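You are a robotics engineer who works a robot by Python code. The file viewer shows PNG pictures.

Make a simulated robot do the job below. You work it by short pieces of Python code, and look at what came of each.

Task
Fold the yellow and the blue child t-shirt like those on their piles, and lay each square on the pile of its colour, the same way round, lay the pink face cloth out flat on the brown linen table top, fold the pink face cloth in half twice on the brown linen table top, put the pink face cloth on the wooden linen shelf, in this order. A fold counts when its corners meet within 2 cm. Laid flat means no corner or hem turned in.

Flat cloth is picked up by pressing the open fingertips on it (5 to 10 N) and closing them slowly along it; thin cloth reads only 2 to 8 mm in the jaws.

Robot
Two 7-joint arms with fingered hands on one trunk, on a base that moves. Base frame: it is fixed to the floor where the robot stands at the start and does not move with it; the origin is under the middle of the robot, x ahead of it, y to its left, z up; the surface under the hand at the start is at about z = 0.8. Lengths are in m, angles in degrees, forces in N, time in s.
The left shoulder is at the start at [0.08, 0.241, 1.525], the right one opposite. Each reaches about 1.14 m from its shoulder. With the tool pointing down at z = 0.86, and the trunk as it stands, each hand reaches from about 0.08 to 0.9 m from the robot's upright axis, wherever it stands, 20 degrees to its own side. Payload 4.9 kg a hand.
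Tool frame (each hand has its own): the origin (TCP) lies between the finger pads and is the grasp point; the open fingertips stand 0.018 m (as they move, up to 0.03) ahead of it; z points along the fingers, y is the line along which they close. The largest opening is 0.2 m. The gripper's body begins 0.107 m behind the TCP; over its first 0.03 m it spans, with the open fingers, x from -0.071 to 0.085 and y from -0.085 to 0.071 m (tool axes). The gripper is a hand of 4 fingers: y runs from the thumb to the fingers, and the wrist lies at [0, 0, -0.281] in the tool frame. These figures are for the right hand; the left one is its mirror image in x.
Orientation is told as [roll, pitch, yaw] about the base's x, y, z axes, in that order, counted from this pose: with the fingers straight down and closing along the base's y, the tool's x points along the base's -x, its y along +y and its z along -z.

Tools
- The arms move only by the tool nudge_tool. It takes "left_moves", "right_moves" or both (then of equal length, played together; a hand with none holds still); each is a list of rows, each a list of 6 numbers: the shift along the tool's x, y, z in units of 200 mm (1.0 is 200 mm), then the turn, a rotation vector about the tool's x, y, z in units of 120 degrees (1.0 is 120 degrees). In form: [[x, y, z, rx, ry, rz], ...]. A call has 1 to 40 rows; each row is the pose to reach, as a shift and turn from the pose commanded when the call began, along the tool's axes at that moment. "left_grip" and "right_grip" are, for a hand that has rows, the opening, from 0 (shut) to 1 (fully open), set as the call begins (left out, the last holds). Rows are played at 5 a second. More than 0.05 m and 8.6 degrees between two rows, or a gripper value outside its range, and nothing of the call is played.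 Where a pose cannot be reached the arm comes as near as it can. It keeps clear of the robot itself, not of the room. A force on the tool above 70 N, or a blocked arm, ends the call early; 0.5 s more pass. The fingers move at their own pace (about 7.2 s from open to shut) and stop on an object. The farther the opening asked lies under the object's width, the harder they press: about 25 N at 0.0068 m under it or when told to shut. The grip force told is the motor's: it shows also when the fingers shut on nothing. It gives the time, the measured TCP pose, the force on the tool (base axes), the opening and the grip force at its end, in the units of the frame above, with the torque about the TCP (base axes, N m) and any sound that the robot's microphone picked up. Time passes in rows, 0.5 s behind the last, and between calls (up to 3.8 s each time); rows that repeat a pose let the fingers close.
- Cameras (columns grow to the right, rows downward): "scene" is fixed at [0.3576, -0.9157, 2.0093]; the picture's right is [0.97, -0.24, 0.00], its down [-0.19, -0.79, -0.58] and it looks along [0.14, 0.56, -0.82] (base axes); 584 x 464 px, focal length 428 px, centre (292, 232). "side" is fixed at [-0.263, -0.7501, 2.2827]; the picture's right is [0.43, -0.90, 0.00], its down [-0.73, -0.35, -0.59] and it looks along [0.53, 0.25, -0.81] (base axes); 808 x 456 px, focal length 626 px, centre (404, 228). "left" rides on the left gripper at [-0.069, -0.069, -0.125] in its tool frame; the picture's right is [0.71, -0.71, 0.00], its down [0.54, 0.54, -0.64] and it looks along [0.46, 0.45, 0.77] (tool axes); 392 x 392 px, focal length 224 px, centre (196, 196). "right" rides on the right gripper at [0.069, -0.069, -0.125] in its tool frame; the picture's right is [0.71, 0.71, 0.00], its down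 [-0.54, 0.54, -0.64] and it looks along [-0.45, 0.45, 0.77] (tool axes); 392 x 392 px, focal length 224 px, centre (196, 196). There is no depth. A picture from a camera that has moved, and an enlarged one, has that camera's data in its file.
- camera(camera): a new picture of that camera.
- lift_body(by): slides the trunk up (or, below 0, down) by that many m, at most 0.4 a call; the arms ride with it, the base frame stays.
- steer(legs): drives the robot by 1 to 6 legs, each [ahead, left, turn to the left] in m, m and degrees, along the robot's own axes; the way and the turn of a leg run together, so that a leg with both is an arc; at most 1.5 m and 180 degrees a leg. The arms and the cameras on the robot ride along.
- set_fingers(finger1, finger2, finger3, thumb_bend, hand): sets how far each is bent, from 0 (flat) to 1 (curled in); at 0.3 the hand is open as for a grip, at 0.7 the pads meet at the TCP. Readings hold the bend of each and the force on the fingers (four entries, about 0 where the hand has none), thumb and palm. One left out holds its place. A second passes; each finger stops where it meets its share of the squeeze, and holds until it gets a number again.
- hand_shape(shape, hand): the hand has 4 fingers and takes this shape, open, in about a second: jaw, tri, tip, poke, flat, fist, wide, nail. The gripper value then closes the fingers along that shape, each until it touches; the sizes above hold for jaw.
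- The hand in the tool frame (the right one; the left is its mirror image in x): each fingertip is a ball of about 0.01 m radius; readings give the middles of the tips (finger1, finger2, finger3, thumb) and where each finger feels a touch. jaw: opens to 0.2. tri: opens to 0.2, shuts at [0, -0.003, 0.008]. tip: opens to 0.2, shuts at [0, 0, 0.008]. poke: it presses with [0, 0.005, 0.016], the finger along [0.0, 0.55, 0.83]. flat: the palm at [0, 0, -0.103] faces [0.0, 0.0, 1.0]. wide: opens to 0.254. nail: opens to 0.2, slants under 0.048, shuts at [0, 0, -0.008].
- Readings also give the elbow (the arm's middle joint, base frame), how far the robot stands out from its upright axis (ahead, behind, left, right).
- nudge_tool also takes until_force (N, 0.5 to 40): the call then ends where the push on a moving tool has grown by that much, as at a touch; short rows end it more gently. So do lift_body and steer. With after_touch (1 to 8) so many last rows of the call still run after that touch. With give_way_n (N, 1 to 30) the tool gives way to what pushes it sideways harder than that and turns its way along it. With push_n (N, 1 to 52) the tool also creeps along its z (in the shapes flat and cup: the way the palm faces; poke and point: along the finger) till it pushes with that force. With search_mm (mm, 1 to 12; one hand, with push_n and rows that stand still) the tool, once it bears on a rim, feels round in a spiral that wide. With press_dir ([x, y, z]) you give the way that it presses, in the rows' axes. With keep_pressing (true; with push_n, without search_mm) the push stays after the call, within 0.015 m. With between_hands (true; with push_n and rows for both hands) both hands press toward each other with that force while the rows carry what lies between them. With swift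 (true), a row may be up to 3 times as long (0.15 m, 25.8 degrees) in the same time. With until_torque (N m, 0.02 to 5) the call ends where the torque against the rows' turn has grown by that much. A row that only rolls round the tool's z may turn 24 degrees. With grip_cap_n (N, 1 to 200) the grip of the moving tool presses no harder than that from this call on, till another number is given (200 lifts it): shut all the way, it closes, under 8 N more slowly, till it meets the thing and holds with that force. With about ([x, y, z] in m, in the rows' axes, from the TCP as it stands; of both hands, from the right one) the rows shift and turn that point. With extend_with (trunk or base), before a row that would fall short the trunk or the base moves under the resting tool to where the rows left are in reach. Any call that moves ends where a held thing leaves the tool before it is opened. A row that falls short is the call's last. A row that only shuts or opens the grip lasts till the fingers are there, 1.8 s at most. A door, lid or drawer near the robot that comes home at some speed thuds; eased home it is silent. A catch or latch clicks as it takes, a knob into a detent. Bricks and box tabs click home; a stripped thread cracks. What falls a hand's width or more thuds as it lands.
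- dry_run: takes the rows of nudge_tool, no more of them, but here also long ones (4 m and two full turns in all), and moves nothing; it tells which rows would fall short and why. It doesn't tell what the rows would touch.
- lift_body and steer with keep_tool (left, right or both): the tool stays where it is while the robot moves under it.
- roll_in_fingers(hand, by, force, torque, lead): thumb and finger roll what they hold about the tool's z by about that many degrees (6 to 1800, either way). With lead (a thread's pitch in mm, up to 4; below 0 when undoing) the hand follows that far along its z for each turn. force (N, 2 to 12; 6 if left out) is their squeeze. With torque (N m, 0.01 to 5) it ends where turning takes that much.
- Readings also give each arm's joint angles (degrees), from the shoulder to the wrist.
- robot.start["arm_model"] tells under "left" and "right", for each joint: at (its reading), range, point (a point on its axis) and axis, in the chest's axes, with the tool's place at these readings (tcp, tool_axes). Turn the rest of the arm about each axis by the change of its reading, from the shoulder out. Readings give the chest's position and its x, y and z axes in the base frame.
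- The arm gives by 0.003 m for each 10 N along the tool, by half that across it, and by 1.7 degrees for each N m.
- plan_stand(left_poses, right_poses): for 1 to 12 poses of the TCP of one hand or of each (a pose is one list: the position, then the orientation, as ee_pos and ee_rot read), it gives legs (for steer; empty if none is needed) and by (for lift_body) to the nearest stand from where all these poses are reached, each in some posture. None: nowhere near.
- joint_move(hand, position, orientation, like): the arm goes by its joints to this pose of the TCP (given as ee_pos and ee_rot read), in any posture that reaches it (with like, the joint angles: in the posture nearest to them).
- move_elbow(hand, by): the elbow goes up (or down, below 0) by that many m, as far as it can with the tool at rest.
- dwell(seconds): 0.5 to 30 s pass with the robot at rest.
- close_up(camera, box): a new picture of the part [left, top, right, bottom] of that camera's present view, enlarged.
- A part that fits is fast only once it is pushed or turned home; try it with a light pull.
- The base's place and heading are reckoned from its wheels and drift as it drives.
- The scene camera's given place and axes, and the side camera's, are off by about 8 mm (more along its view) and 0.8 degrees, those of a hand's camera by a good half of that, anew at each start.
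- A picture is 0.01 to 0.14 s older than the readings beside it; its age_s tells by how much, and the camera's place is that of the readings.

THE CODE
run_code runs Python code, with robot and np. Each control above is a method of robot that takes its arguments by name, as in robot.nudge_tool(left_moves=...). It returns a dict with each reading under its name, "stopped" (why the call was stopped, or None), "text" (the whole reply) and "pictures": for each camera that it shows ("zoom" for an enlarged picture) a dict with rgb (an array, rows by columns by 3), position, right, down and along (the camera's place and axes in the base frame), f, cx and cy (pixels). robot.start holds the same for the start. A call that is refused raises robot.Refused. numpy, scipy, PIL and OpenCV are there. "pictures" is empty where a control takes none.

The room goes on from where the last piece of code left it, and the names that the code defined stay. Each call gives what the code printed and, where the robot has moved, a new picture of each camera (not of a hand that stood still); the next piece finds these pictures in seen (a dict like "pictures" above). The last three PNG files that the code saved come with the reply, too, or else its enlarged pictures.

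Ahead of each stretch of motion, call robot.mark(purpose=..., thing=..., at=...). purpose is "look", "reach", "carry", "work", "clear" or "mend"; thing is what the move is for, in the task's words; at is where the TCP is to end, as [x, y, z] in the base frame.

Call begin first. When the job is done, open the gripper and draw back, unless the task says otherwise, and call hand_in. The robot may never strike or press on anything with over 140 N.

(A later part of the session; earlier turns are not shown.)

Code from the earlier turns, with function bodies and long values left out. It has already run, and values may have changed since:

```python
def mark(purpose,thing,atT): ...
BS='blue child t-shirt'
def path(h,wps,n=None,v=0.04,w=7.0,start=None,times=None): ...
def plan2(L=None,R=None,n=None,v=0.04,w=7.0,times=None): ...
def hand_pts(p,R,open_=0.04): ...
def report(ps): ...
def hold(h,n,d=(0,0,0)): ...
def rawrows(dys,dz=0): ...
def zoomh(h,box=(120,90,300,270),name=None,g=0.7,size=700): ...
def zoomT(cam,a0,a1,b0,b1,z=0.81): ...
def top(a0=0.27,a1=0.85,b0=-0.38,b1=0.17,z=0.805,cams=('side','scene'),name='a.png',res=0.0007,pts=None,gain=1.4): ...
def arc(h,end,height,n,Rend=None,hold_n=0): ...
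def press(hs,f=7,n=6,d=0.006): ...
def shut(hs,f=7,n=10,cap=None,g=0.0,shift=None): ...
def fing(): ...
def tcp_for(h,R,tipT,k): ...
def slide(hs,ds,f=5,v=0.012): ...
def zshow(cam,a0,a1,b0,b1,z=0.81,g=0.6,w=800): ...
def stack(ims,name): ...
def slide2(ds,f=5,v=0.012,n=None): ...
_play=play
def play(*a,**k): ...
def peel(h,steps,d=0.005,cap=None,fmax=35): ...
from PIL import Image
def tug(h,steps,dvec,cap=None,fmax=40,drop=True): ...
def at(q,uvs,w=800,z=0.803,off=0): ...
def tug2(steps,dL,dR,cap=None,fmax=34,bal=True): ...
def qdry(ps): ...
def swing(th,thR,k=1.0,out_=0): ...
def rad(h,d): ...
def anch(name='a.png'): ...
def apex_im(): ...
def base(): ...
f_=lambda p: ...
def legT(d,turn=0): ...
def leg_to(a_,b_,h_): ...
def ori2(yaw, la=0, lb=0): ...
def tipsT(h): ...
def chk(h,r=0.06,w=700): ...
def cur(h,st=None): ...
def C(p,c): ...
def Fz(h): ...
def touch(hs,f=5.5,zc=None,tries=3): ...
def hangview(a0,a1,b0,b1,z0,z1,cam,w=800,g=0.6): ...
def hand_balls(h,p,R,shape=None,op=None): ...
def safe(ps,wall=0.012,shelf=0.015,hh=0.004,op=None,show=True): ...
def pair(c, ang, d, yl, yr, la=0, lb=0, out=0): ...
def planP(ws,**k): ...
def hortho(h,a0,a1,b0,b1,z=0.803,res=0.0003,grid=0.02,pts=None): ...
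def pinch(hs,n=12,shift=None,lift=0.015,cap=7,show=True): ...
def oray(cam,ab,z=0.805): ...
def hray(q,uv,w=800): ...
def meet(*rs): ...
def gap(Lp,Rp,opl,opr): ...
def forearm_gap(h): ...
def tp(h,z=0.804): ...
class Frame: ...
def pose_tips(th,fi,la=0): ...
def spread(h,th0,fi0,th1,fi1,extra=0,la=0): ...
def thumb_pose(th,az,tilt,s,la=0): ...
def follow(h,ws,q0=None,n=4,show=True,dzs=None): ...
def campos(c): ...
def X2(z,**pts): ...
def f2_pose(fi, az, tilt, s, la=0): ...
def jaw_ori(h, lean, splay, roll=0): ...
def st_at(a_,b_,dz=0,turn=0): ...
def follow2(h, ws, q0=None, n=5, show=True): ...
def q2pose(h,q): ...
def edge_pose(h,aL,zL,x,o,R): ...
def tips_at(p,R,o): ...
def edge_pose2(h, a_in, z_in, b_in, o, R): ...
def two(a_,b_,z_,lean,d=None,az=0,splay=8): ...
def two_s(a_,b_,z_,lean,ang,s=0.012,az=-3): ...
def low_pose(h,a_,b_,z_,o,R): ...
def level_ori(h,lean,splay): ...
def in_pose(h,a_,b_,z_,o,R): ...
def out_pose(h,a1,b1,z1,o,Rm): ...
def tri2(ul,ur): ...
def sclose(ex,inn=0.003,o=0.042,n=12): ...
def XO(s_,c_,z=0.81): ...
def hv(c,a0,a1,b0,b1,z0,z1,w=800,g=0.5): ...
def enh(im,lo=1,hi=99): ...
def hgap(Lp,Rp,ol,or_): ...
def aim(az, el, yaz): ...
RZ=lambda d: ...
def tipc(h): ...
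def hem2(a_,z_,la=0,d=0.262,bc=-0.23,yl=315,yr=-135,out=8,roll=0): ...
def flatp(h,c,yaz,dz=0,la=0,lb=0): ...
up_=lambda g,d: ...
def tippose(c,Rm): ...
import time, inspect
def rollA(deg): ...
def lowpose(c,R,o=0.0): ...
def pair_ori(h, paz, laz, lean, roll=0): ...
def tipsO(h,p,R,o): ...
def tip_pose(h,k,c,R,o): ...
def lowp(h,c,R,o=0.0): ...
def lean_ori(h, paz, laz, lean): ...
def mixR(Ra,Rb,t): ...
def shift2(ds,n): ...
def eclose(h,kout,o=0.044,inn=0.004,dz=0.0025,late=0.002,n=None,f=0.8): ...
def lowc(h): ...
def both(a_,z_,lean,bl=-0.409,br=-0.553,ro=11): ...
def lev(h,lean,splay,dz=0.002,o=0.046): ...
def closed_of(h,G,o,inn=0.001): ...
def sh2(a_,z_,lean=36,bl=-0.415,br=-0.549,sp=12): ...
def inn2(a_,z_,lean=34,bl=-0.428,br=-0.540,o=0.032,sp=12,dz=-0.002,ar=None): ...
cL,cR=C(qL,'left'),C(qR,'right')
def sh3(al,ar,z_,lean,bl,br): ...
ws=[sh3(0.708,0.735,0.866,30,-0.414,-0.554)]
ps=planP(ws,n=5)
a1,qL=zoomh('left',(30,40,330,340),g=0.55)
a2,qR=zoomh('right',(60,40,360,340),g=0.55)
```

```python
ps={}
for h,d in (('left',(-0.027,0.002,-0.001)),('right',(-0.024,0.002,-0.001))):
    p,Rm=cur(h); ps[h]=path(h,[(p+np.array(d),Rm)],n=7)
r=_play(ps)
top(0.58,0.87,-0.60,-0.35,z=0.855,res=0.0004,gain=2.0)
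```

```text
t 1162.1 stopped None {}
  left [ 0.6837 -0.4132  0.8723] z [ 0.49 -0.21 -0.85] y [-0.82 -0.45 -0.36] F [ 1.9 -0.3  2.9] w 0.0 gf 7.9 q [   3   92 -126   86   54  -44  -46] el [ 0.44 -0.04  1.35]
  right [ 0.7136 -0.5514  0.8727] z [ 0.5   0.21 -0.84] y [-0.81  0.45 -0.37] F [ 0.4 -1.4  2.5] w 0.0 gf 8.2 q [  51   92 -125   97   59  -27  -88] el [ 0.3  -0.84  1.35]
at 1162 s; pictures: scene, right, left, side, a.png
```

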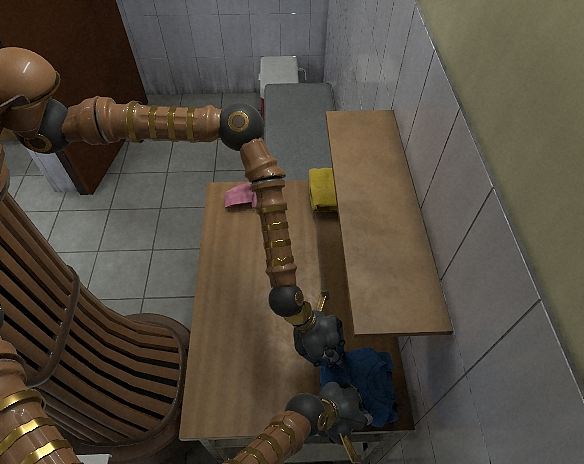

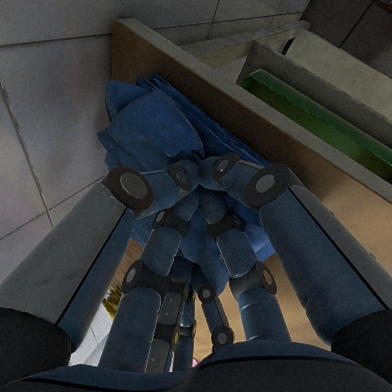

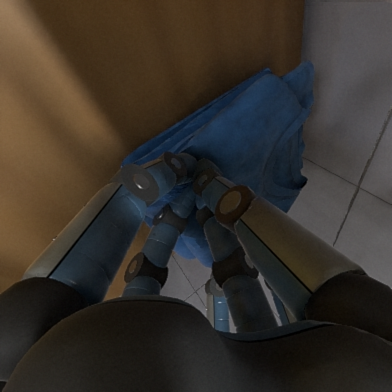

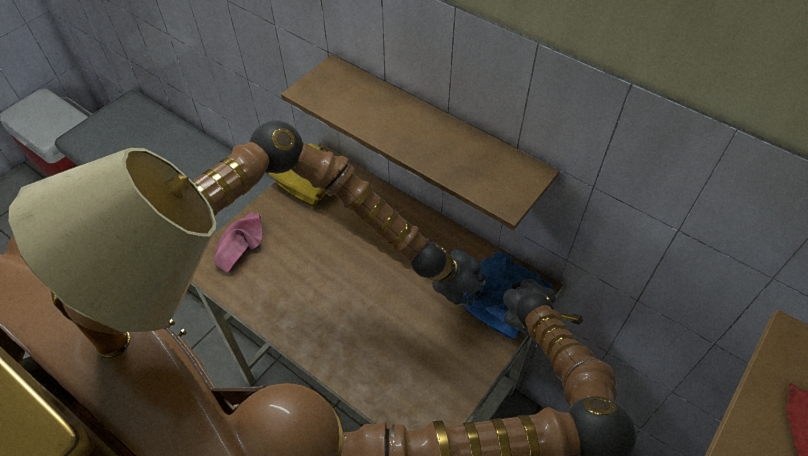

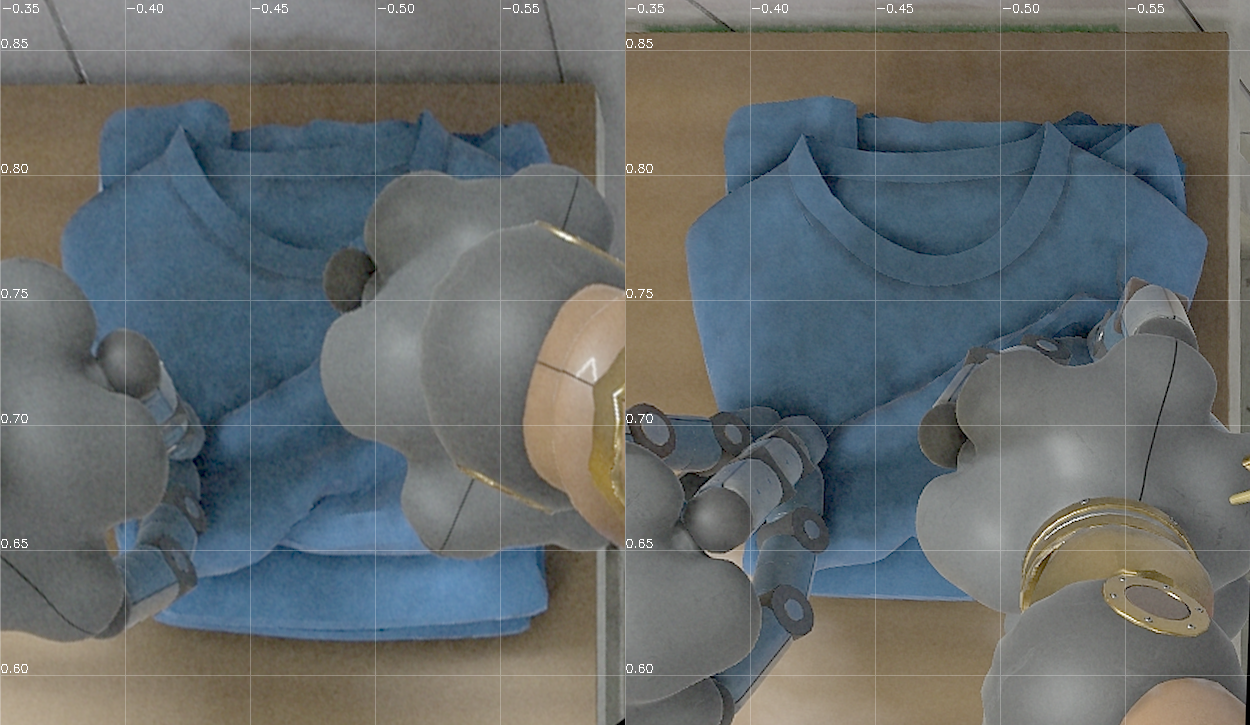

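```python
ps={}
for h,d in (('left',(-0.016,-0.003,-0.0035)),('right',(-0.014,-0.001,-0.003))):
    p,Rm=cur(h); p1=p+np.array([0,0,-0.0025]); ps[h]=hold(h,2,(0,0,-0.0025))+path(h,[(p+np.array(d),Rm)],n=5,start=(p1,Rm))
r=_play(ps)
top(0.58,0.87,-0.60,-0.35,z=0.855,res=0.0004,gain=2.0)
a1,qL=zoomh('left',(60,30,360,330),g=0.55); a2,qR=zoomh('right',(60,30,360,330),g=0.55); Image.fromarray(np.hstack([a1,a2])).save('c.png')
```

```text
t 1163.9 stopped None {}
  left [ 0.669  -0.415   0.8707] z [ 0.49 -0.21 -0.85] y [-0.81 -0.46 -0.36] F [4.9 0.7 8. ] w 0.0 gf 8.0 q [   3   92 -126   88   52  -45  -44] el [ 0.44 -0.04  1.35]
  right [ 0.7003 -0.5518  0.8713] z [ 0.49  0.21 -0.84] y [-0.82  0.45 -0.36] F [ 1.1 -1.6  4.7] w 0.0 gf 8.3 q [  53   92 -125   99   57  -28  -87] el [ 0.29 -0.84  1.35]
at 1164 s; pictures: scene, right, left, side, a.png, c.png
```

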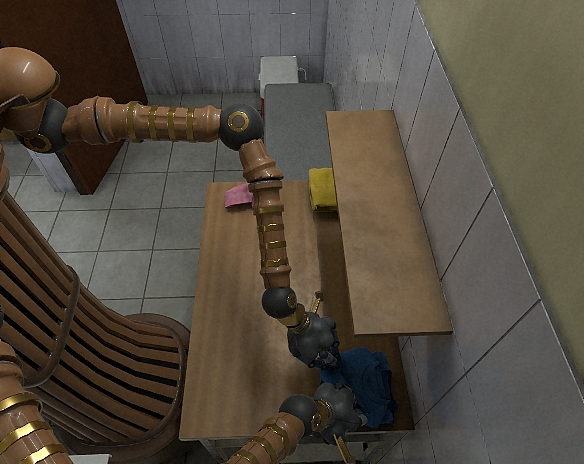

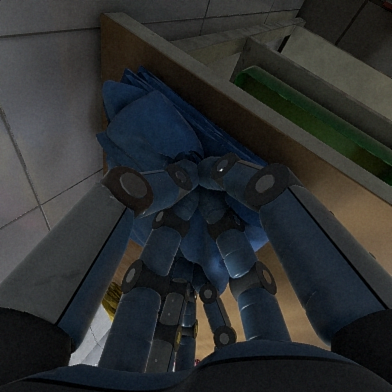

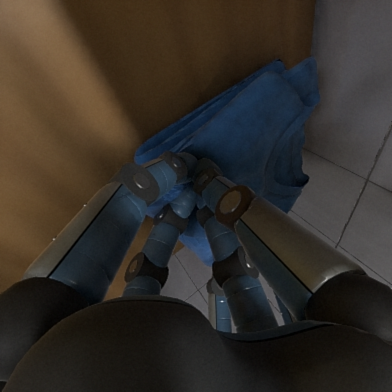

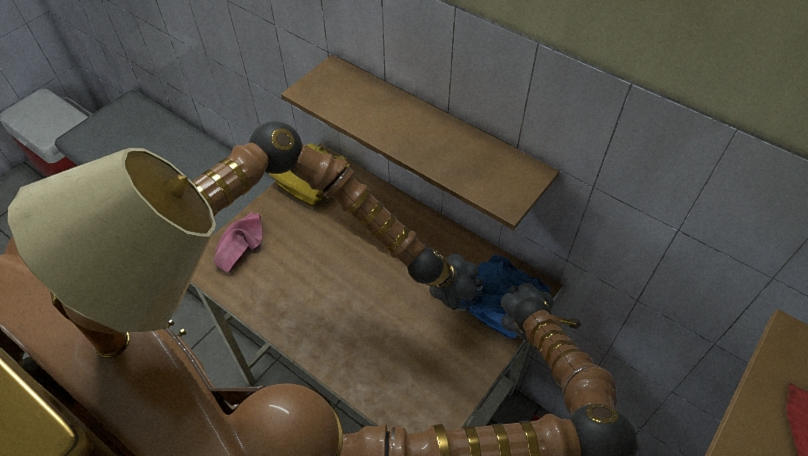

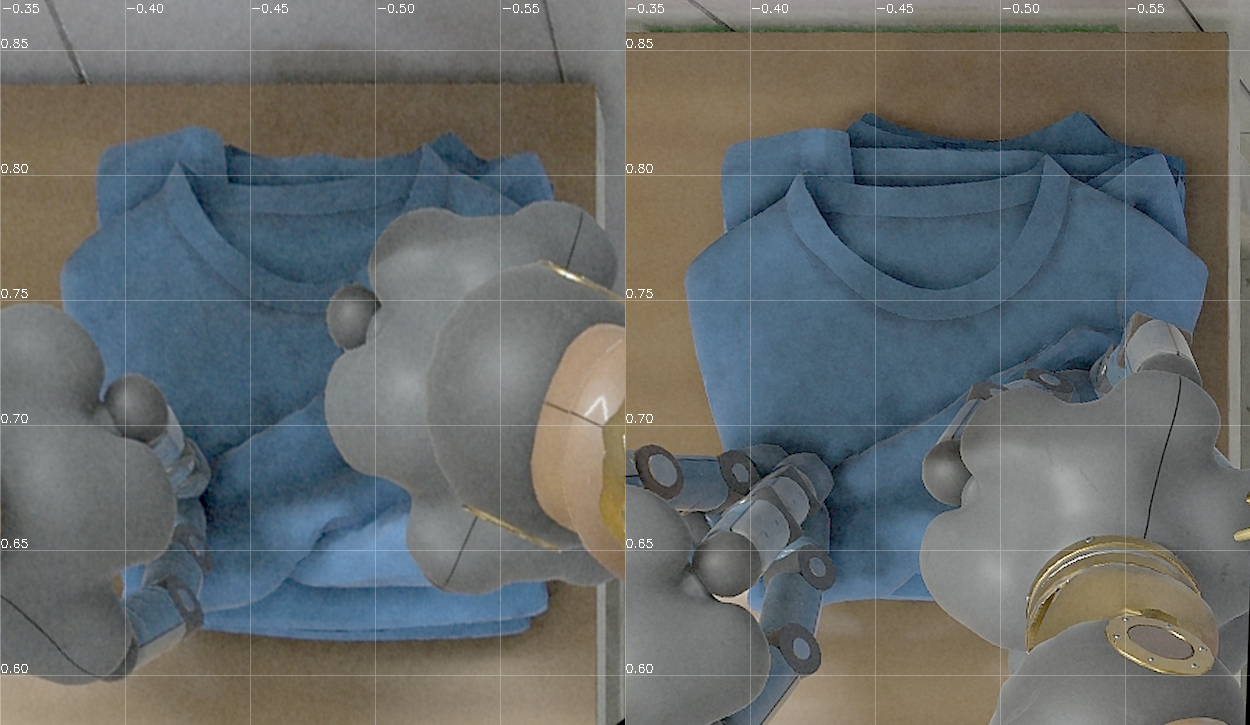

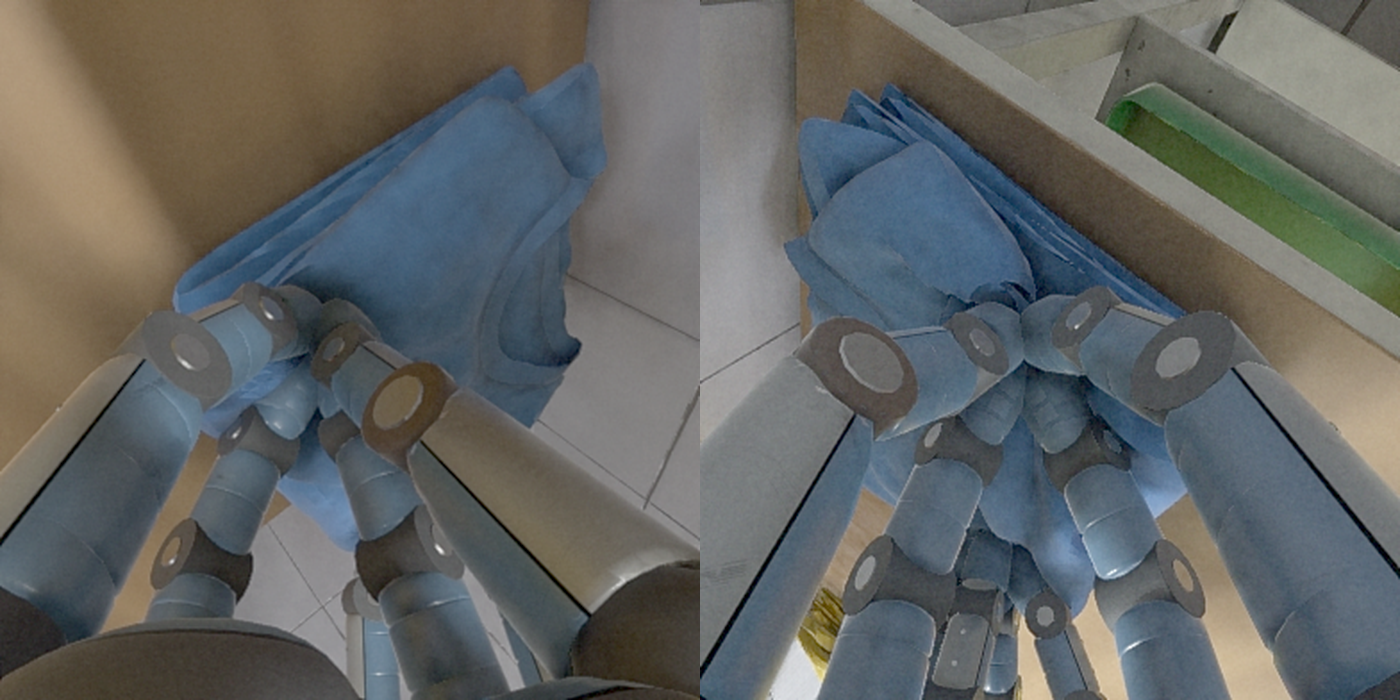

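```python
ps={}
for h,sg in(('left',1),('right',-1)):
    p,Rm=cur(h); ps[h]=[(p+np.array([0.0,0,0.009])*min(1,(k+1)/2)+np.array([0.005,sg*0.005,0.010])*min(1,(k+1)/6),Rm) for k in range(6)]
mark('clear',BS,ps['left'][-1][0])
r=_play(ps,lg=0.034/0.2,rg_=0.034/0.2,show=False)
o=0.055
RLg=lev('left',34,12,dz=0.002,o=o); RRg=lev('right',34,12,dz=0.002,o=o)
GL=tip_pose('left',0,(0.748,-0.362,0.859),RLg,o); GR=tip_pose('right',0,(0.750,-0.594,0.859),RRg,o)
ws=[(up_(cur('left'),0.018),up_(cur('right'),0.018)),(up_(GL,0.045),up_(GR,0.045))]
ps=planP(ws,n=8); safe(ps,op=o); mark('mend',BS,GL[0])
r=_play(ps,lg=o/0.2,rg_=o/0.2)
top(0.58,0.87,-0.60,-0.35,z=0.86,res=0.0004,gain=2.0)
a1,qL=zoomh('left',(60,60,330,330),g=0.55); a2,qR=zoomh('right',(60,60,330,330),g=0.55); Image.fromarray(np.hstack([a1,a2])).save('c.png')
imL=hortho('left',0.62,0.84,-0.48,-0.34,z=0.86,res=0.0003); imR=hortho('right',0.62,0.84,-0.62,-0.48,z=0.86,res=0.0003); Image.fromarray(np.hstack([imL,imR])).save('b.png')
```

```text
left 8 rows; wall gap 0.064 shelf gap 0.033 zmin 0.865
right 8 rows; wall gap 0.062 shelf gap 0.106 zmin 0.863
hand-hand gap 0.014
t 1167.6 stopped None {}
  left [ 0.7558 -0.3916  0.9265] z [ 0.55 -0.21 -0.81] y [-0.77 -0.51 -0.39] F [-1.4 -0.6 -1.1] w 0.0535 gf 0.1 q [   5   95 -124   82   57  -42  -50] el [ 0.44 -0.02  1.38]
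  right [ 0.7584 -0.565   0.9268] z [ 0.55  0.21 -0.81] y [-0.77  0.51 -0.39] F [-3.7  1.3 -0.8] w 0.0548 gf 0.1 q [  51   95 -122   95   65  -26  -89] el [ 0.3  -0.83  1.38]
at 1168 s; pictures: scene, right, left, side, a.png, c.png, b.png
```

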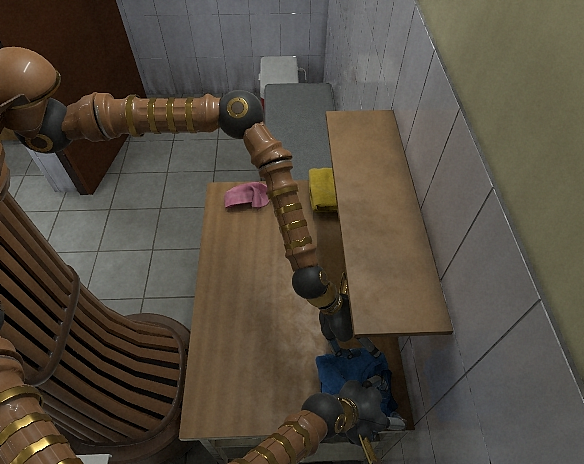

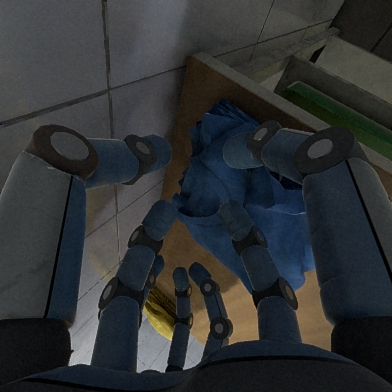

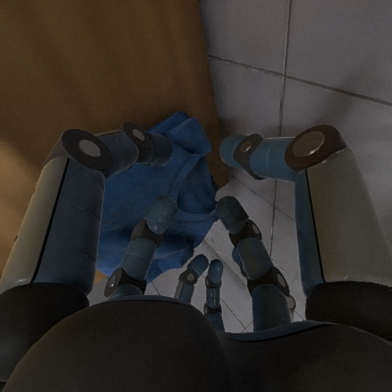

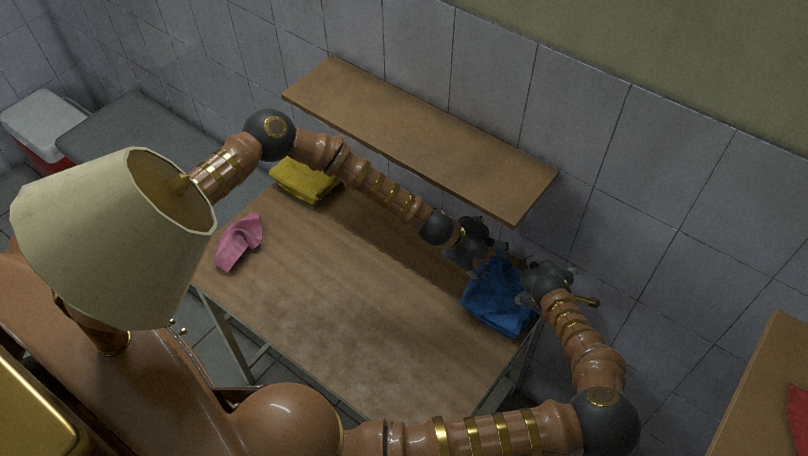

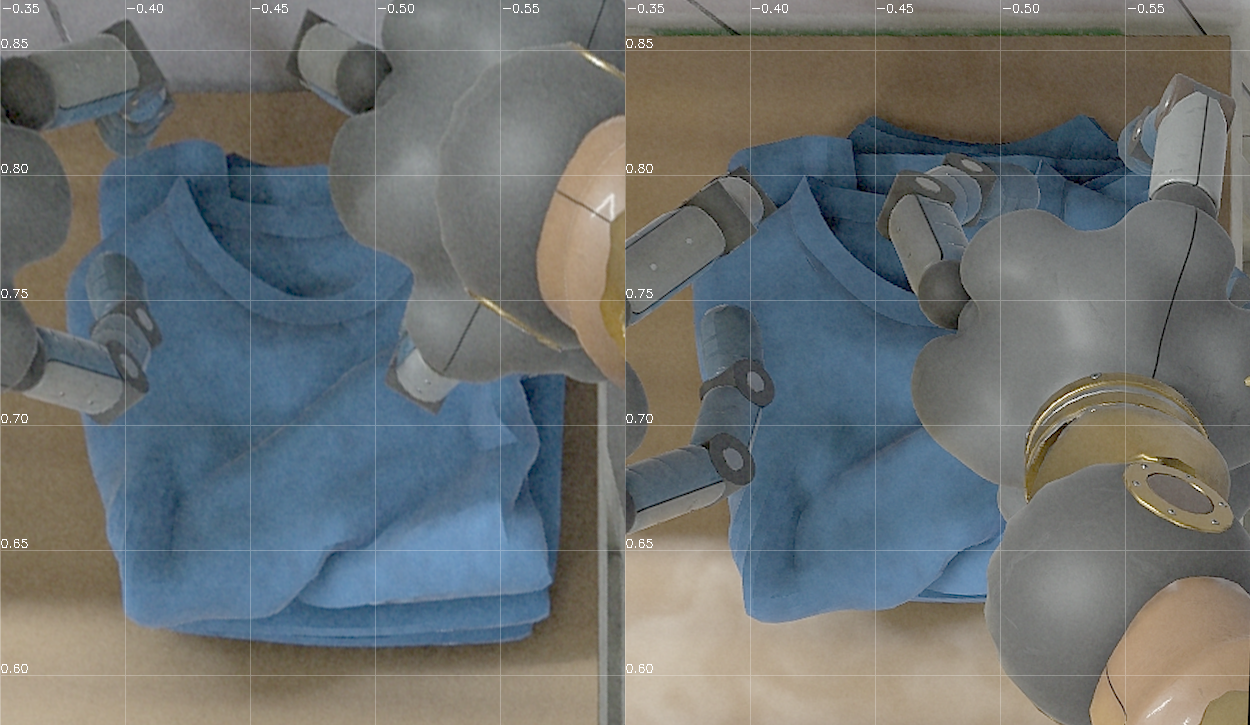

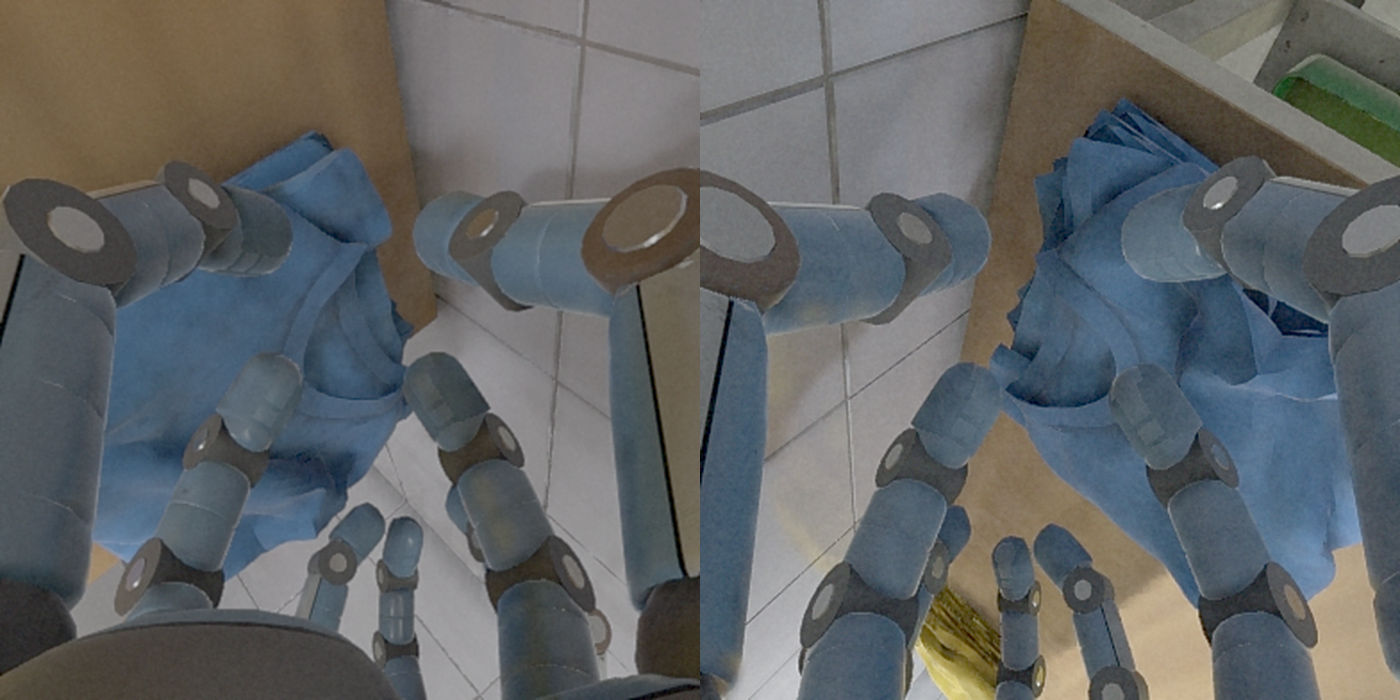

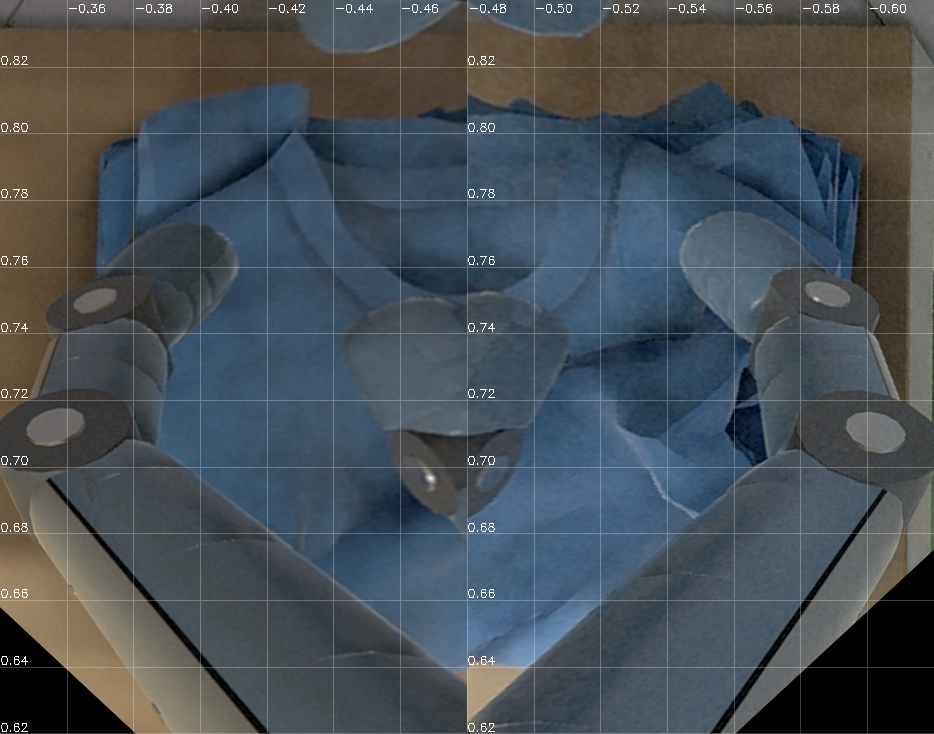

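```python
RLg=lev('left',33,11,dz=0.002,o=o); RRg=lev('right',33,11,dz=0.003,o=o)
GL=tip_pose('left',0,(0.757,-0.364,0.8555),RLg,o); GR=tip_pose('right',0,(0.758,-0.596,0.8545),RRg,o)
ps=planP([(GL,GR)],n=6); safe(ps,op=o)
r=_play(ps)
print(tipsT('left').round(4));print(tipsT('right').round(4))
a1,qL=zoomh('left',(80,80,300,300),g=0.55); a2,qR=zoomh('right',(100,80,320,300),g=0.55); Image.fromarray(np.hstack([a1,a2])).save('c.png')
```

```text
left 6 rows; wall gap 0.054 shelf gap 0.034 zmin 0.846
right 6 rows; wall gap 0.053 shelf gap 0.112 zmin 0.845
hand-hand gap 0.033
t 1169.2 stopped None {}
  left [ 0.7658 -0.3938  0.8793] z [ 0.53 -0.19 -0.82] y [-0.77 -0.52 -0.37] F [-1.3 -1.3 -1.3] w 0.0536 gf 0.1 q [   2   90 -126   75   58  -40  -52] el [ 0.44 -0.04  1.34]
  right [ 0.7675 -0.567   0.8792] z [ 0.53  0.19 -0.82] y [-0.75  0.56 -0.36] F [-3.7 -0.5  3.3] w 0.0547 gf 0.1 q [  49   90 -123   89   64  -26  -88] el [ 0.31 -0.82  1.34]
[[ 0.7571 -0.3649  0.8576]
 [ 0.7417 -0.4146  0.859 ]
 [ 0.7835 -0.4264  0.8883]
 [ 0.7983 -0.376   0.8869]]
[[ 0.7572 -0.5958  0.8568]
 [ 0.7446 -0.5439  0.8601]
 [ 0.7872 -0.5352  0.8891]
 [ 0.7998 -0.5858  0.8855]]
at 1169 s; pictures: scene, right, left, side, c.png
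```

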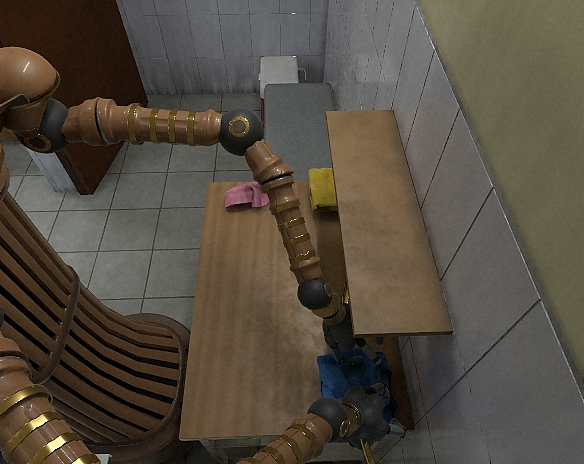

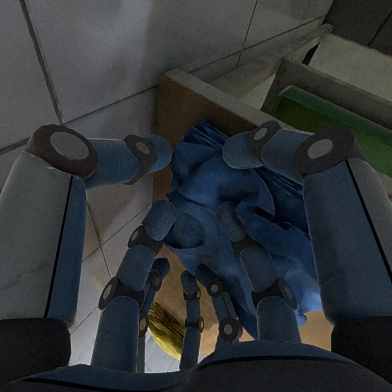

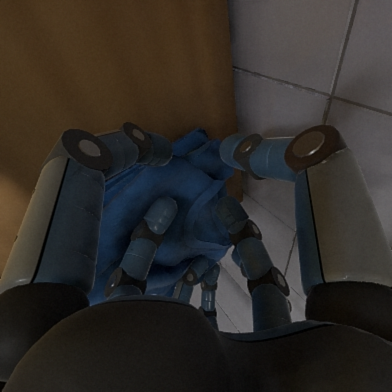

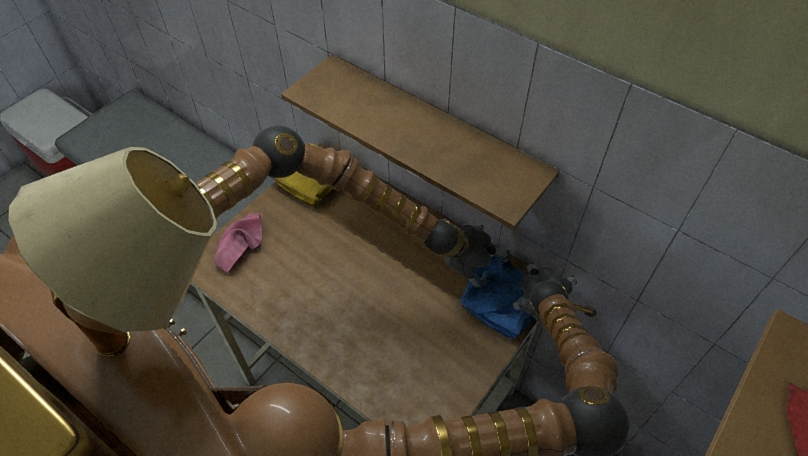

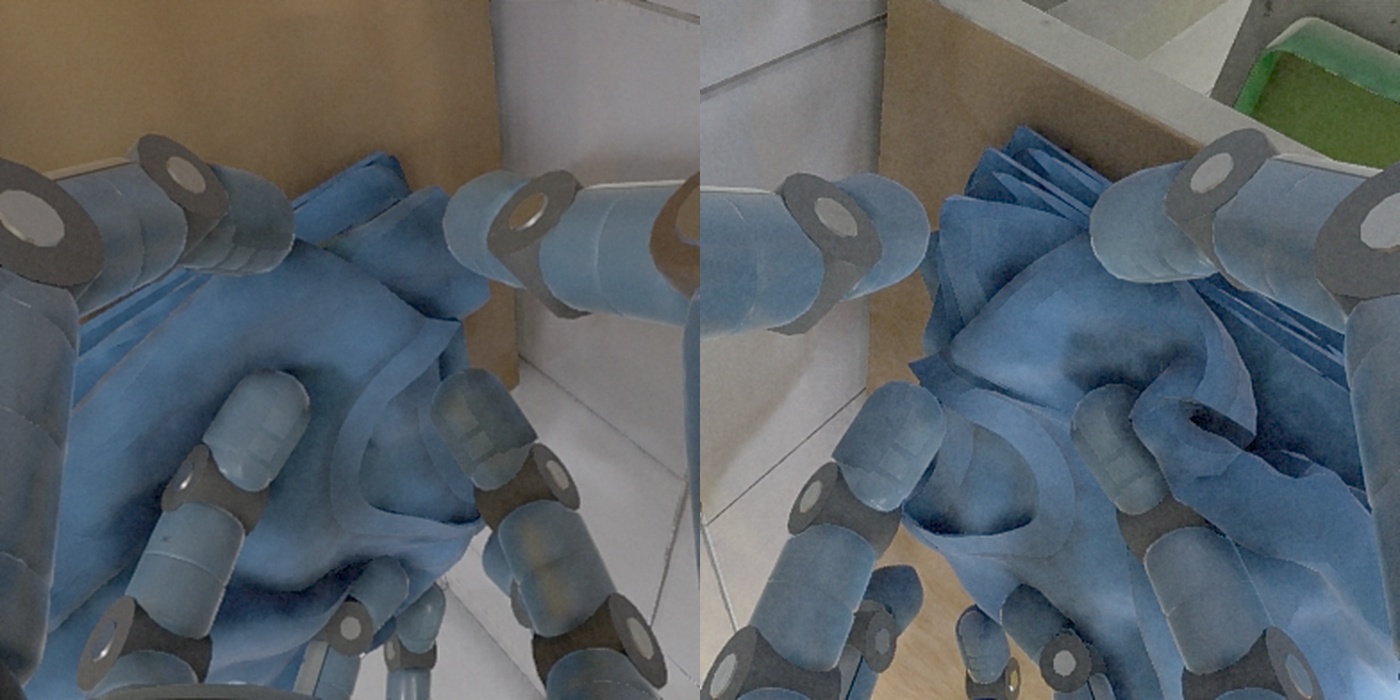

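```python
pl=eclose('left',0,o=0.054,inn=0.002,dz=0.0,late=0.006,f=1.0); pl=[(p+np.array([0,0,-0.004])*min(1,(k+1)/2),Rm) for k,(p,Rm) in enumerate(pl)]
ps={'left':pl,'right':eclose('right',0,o=0.0548,inn=0.001,dz=0.0,late=0.005,f=1.0,n=len(pl))}
r=_play(ps,lg=0,rg_=0,grip_cap_n=8)
print(tipsT('left').round(4));print(tipsT('right').round(4))
ws=[(up_(cur('left'),0.03),up_(cur('right'),0.03))]
r=_play(planP(ws,n=5))
print(tipsT('left').round(4));print(tipsT('right').round(4))
top(0.58,0.87,-0.60,-0.35,z=0.87,res=0.0004,gain=2.0)
a1,qL=zoomh('left',(40,60,330,350),g=0.55); a2,qR=zoomh('right',(80,60,370,350),g=0.55); Image.fromarray(np.hstack([a1,a2])).save('c.png')
```

```text
t 1172.1 stopped None {}
  left [ 0.7519 -0.3918  0.8707] z [ 0.54 -0.19 -0.82] y [-0.77 -0.52 -0.38] F [-0.6  0.2 -0.8] w 0.0 gf 7.5 q [   3   90 -126   77   55  -41  -49] el [ 0.44 -0.04  1.34]
  right [ 0.753  -0.5696  0.8729] z [ 0.54  0.19 -0.82] y [-0.75  0.56 -0.36] F [-1.8 -0.9 -0.3] w 0.0 gf 8.0 q [  51   89 -123   91   61  -27  -86] el [ 0.3  -0.83  1.33]
[[ 0.7543 -0.3861  0.8552]
 [ 0.7503 -0.4055  0.858 ]
 [ 0.7631 -0.4036  0.865 ]
 [ 0.7635 -0.3904  0.8636]]
[[ 0.7563 -0.5744  0.8595]
 [ 0.7508 -0.5576  0.8611]
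 [ 0.7631 -0.5598  0.8669]
 [ 0.7672 -0.5732  0.8671]]
t 1173.6 stopped None {}
  left [ 0.7517 -0.3922  0.9006] z [ 0.54 -0.19 -0.82] y [-0.77 -0.52 -0.38] F [-1.2 -0.1 -2.1] w 0.0 gf 8.0 q [   4   92 -124   80   57  -42  -50] el [ 0.44 -0.03  1.36]
  right [ 0.7537 -0.5686  0.9027] z [ 0.54  0.19 -0.82] y [-0.75  0.56 -0.36] F [-1.9 -1.7 -2.4] w 0.0 gf 2.7 q [  51   93 -122   93   63  -28  -86] el [ 0.3  -0.83  1.36]
[[ 0.7529 -0.3871  0.885 ]
 [ 0.7502 -0.4059  0.8879]
 [ 0.7621 -0.4042  0.8939]
 [ 0.7634 -0.3907  0.8935]]
[[ 0.7566 -0.5732  0.8892]
 [ 0.7498 -0.5573  0.8888]
 [ 0.7627 -0.559   0.8969]
 [ 0.768  -0.5732  0.8978]]
at 1174 s; pictures: scene, right, left, side, a.png, c.png
```

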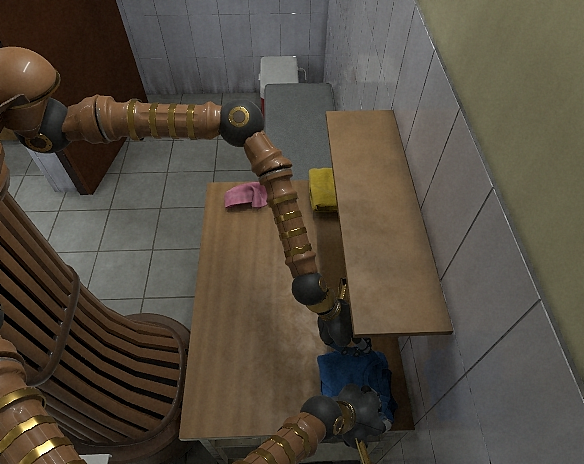

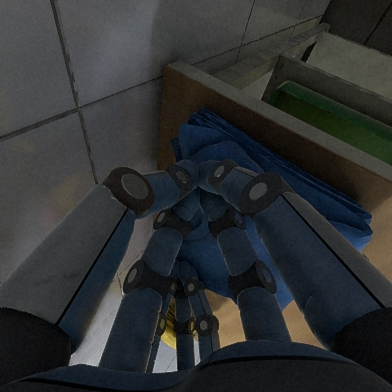

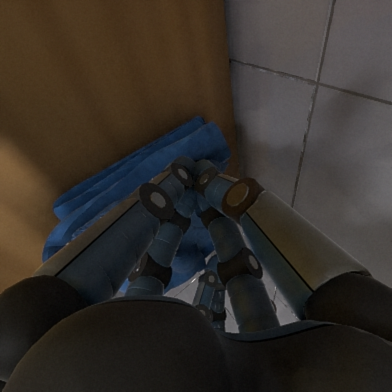

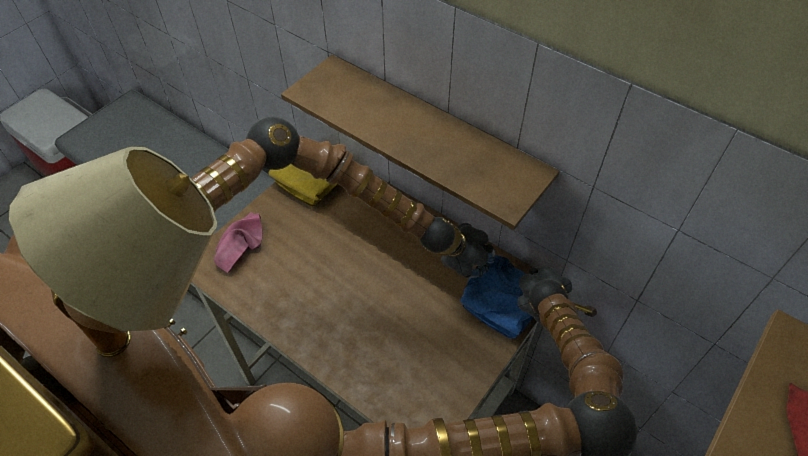

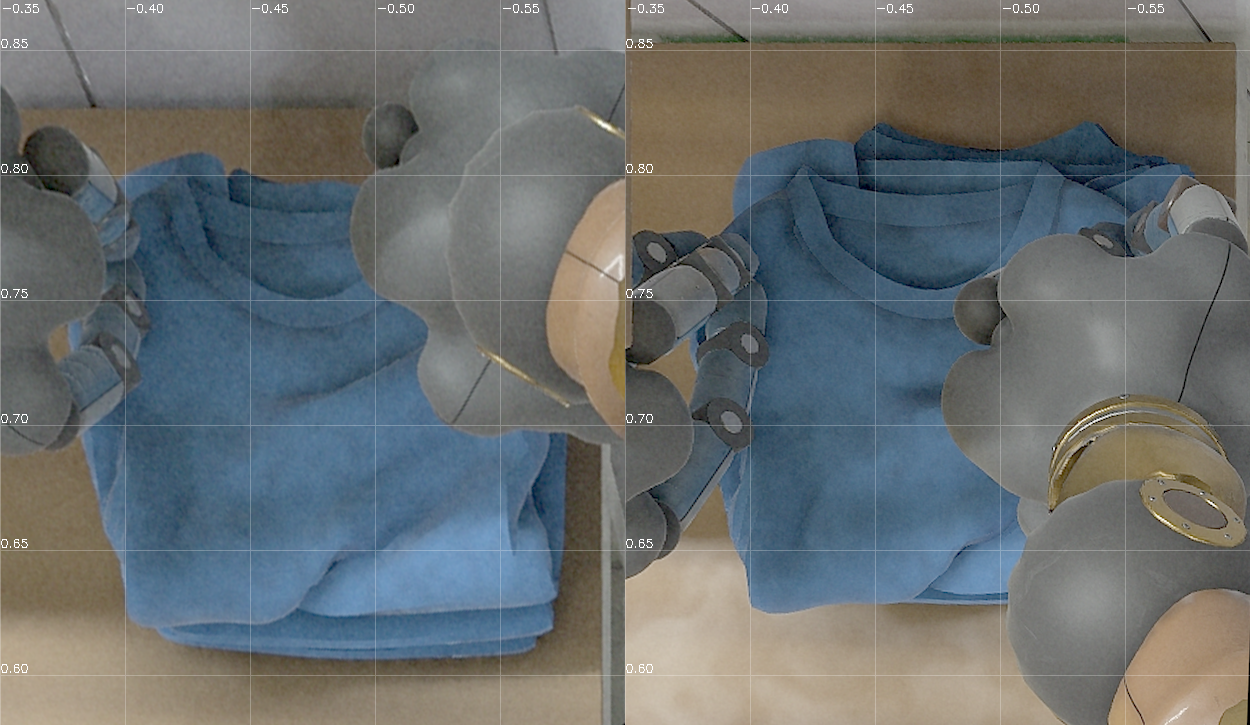

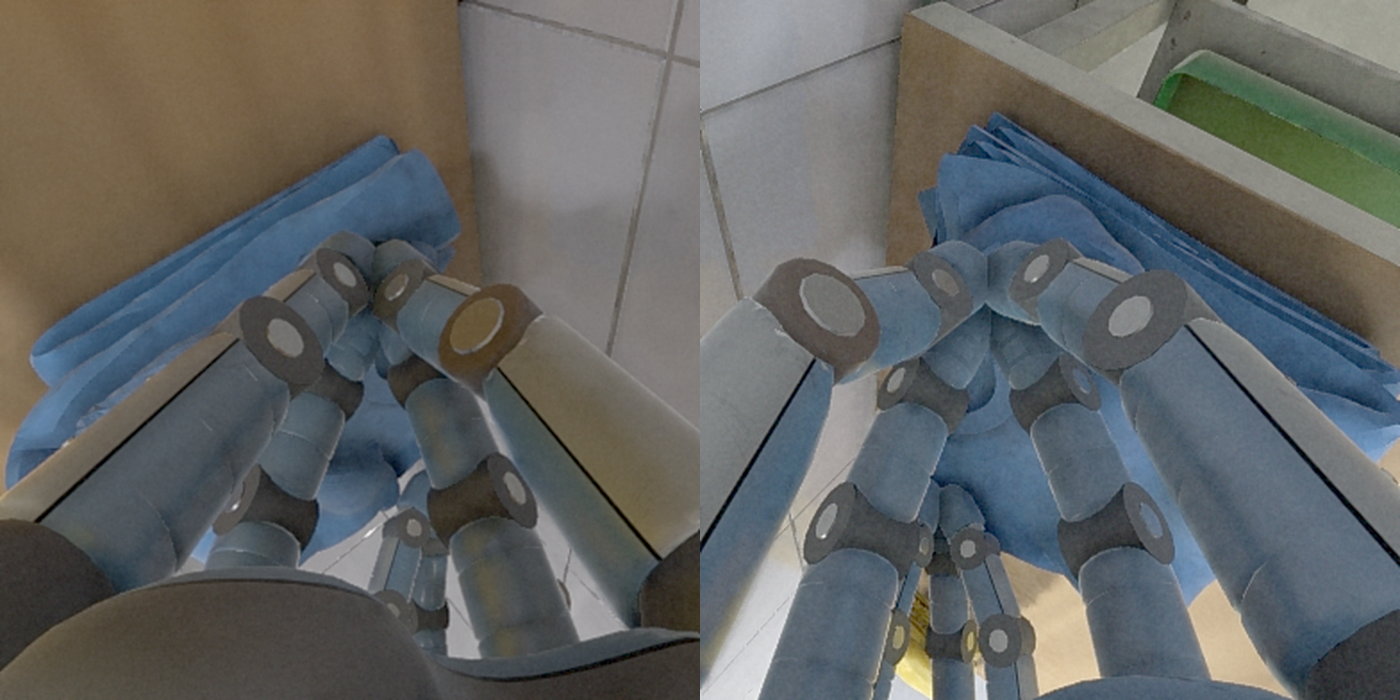

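```python
a1,qL=zoomh('left',(150,215,250,315),g=0.5); a2,qR=zoomh('right',(160,105,290,235),g=0.5); Image.fromarray(np.hstack([a1,a2])).save('c.png')
imR=hortho('right',0.64,0.84,-0.62,-0.48,z=0.86,res=0.0003); Image.fromarray(imR).save('b.png')
```

```text
at 1174 s; pictures: c.png, b.png
```

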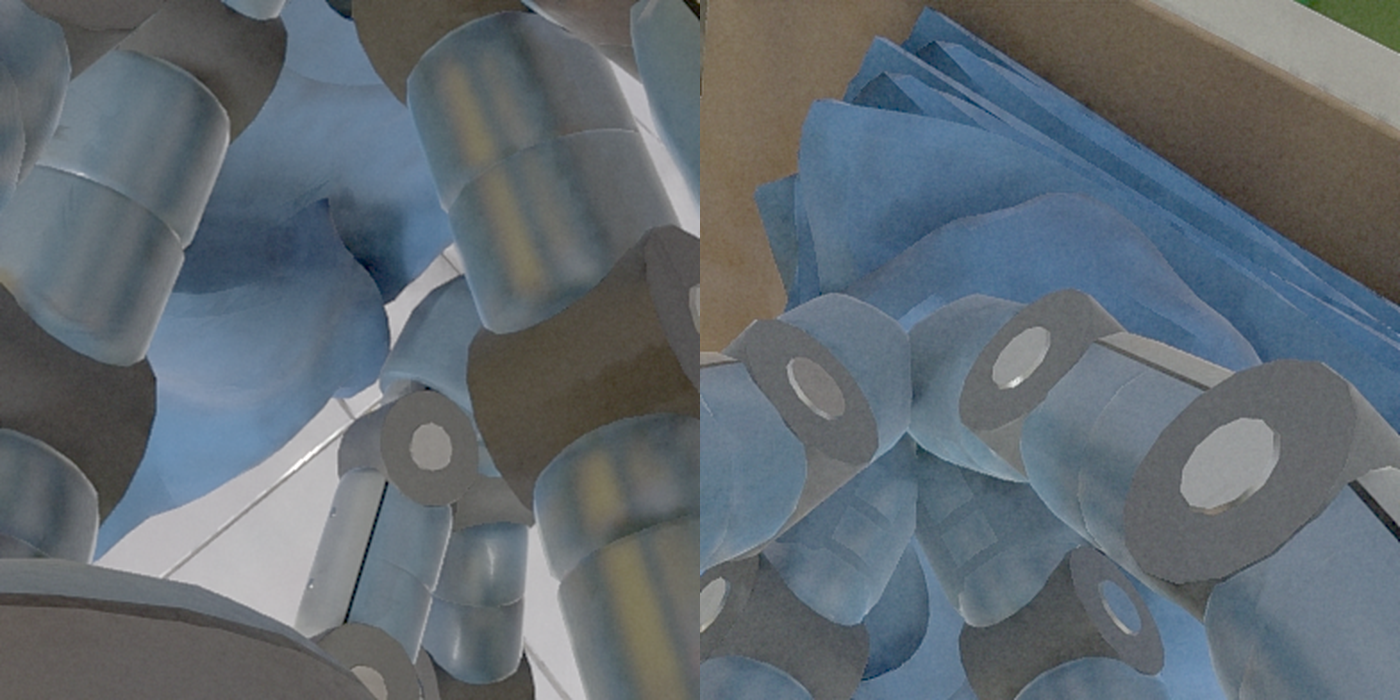

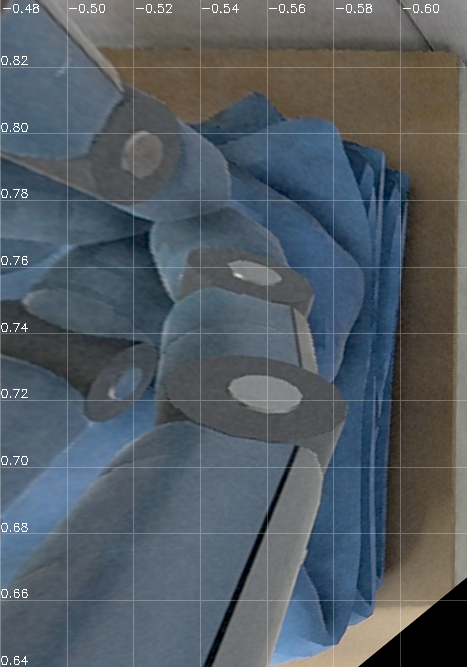

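```python
o=0.06
RRg=lev('right',33,11,dz=0.0095,o=o)
GR=tip_pose('right',0,(0.758,-0.598,0.8455),RRg,o); print(tipsO('right',*GR,o).round(3),hgap(cur('left'),GR,0,o))
w=up_(GR,0.034)
ps={'right':path('right',[w],n=8)+[w]}
safe(ps,op=o)
r=_play(ps,rg_=o/0.2,show=False)
r=_play(plan2(R=[GR],n=5))
print(tipsT('right').round(4))
a2,qR=zoomh('right',(120,90,320,290),g=0.55,size=800,name='c.png')
```

```text
[[ 0.758 -0.598  0.846]
 [ 0.753 -0.542  0.855]
 [ 0.8   -0.543  0.886]
 [ 0.806 -0.599  0.876]] 0.06866865905510407
right 9 rows; wall gap 0.051 shelf gap 0.113 zmin 0.869
hand-hand gap 0.047
t 1177.4 stopped None {}
  left [ 0.7518 -0.392   0.9009] z [ 0.54 -0.19 -0.82] y [-0.77 -0.52 -0.38] F [-1.2 -0.2 -2.1] w 0.0 gf 8.5 q [   4   92 -124   80   57  -42  -50] el [ 0.44 -0.03  1.36]
  right [ 0.7744 -0.5716  0.8735] z [ 0.53  0.19 -0.82] y [-0.66  0.71 -0.26] F [-2.7  0.1  2.4] w 0.0599 gf 0.2 q [  50   88 -121   87   66  -28  -81] el [ 0.31 -0.82  1.32]
[[ 0.7569 -0.5974  0.8467]
 [ 0.7539 -0.5426  0.8585]
 [ 0.8006 -0.5426  0.8877]
 [ 0.8048 -0.5983  0.8775]]
at 1177 s; pictures: scene, right, side, c.png
```

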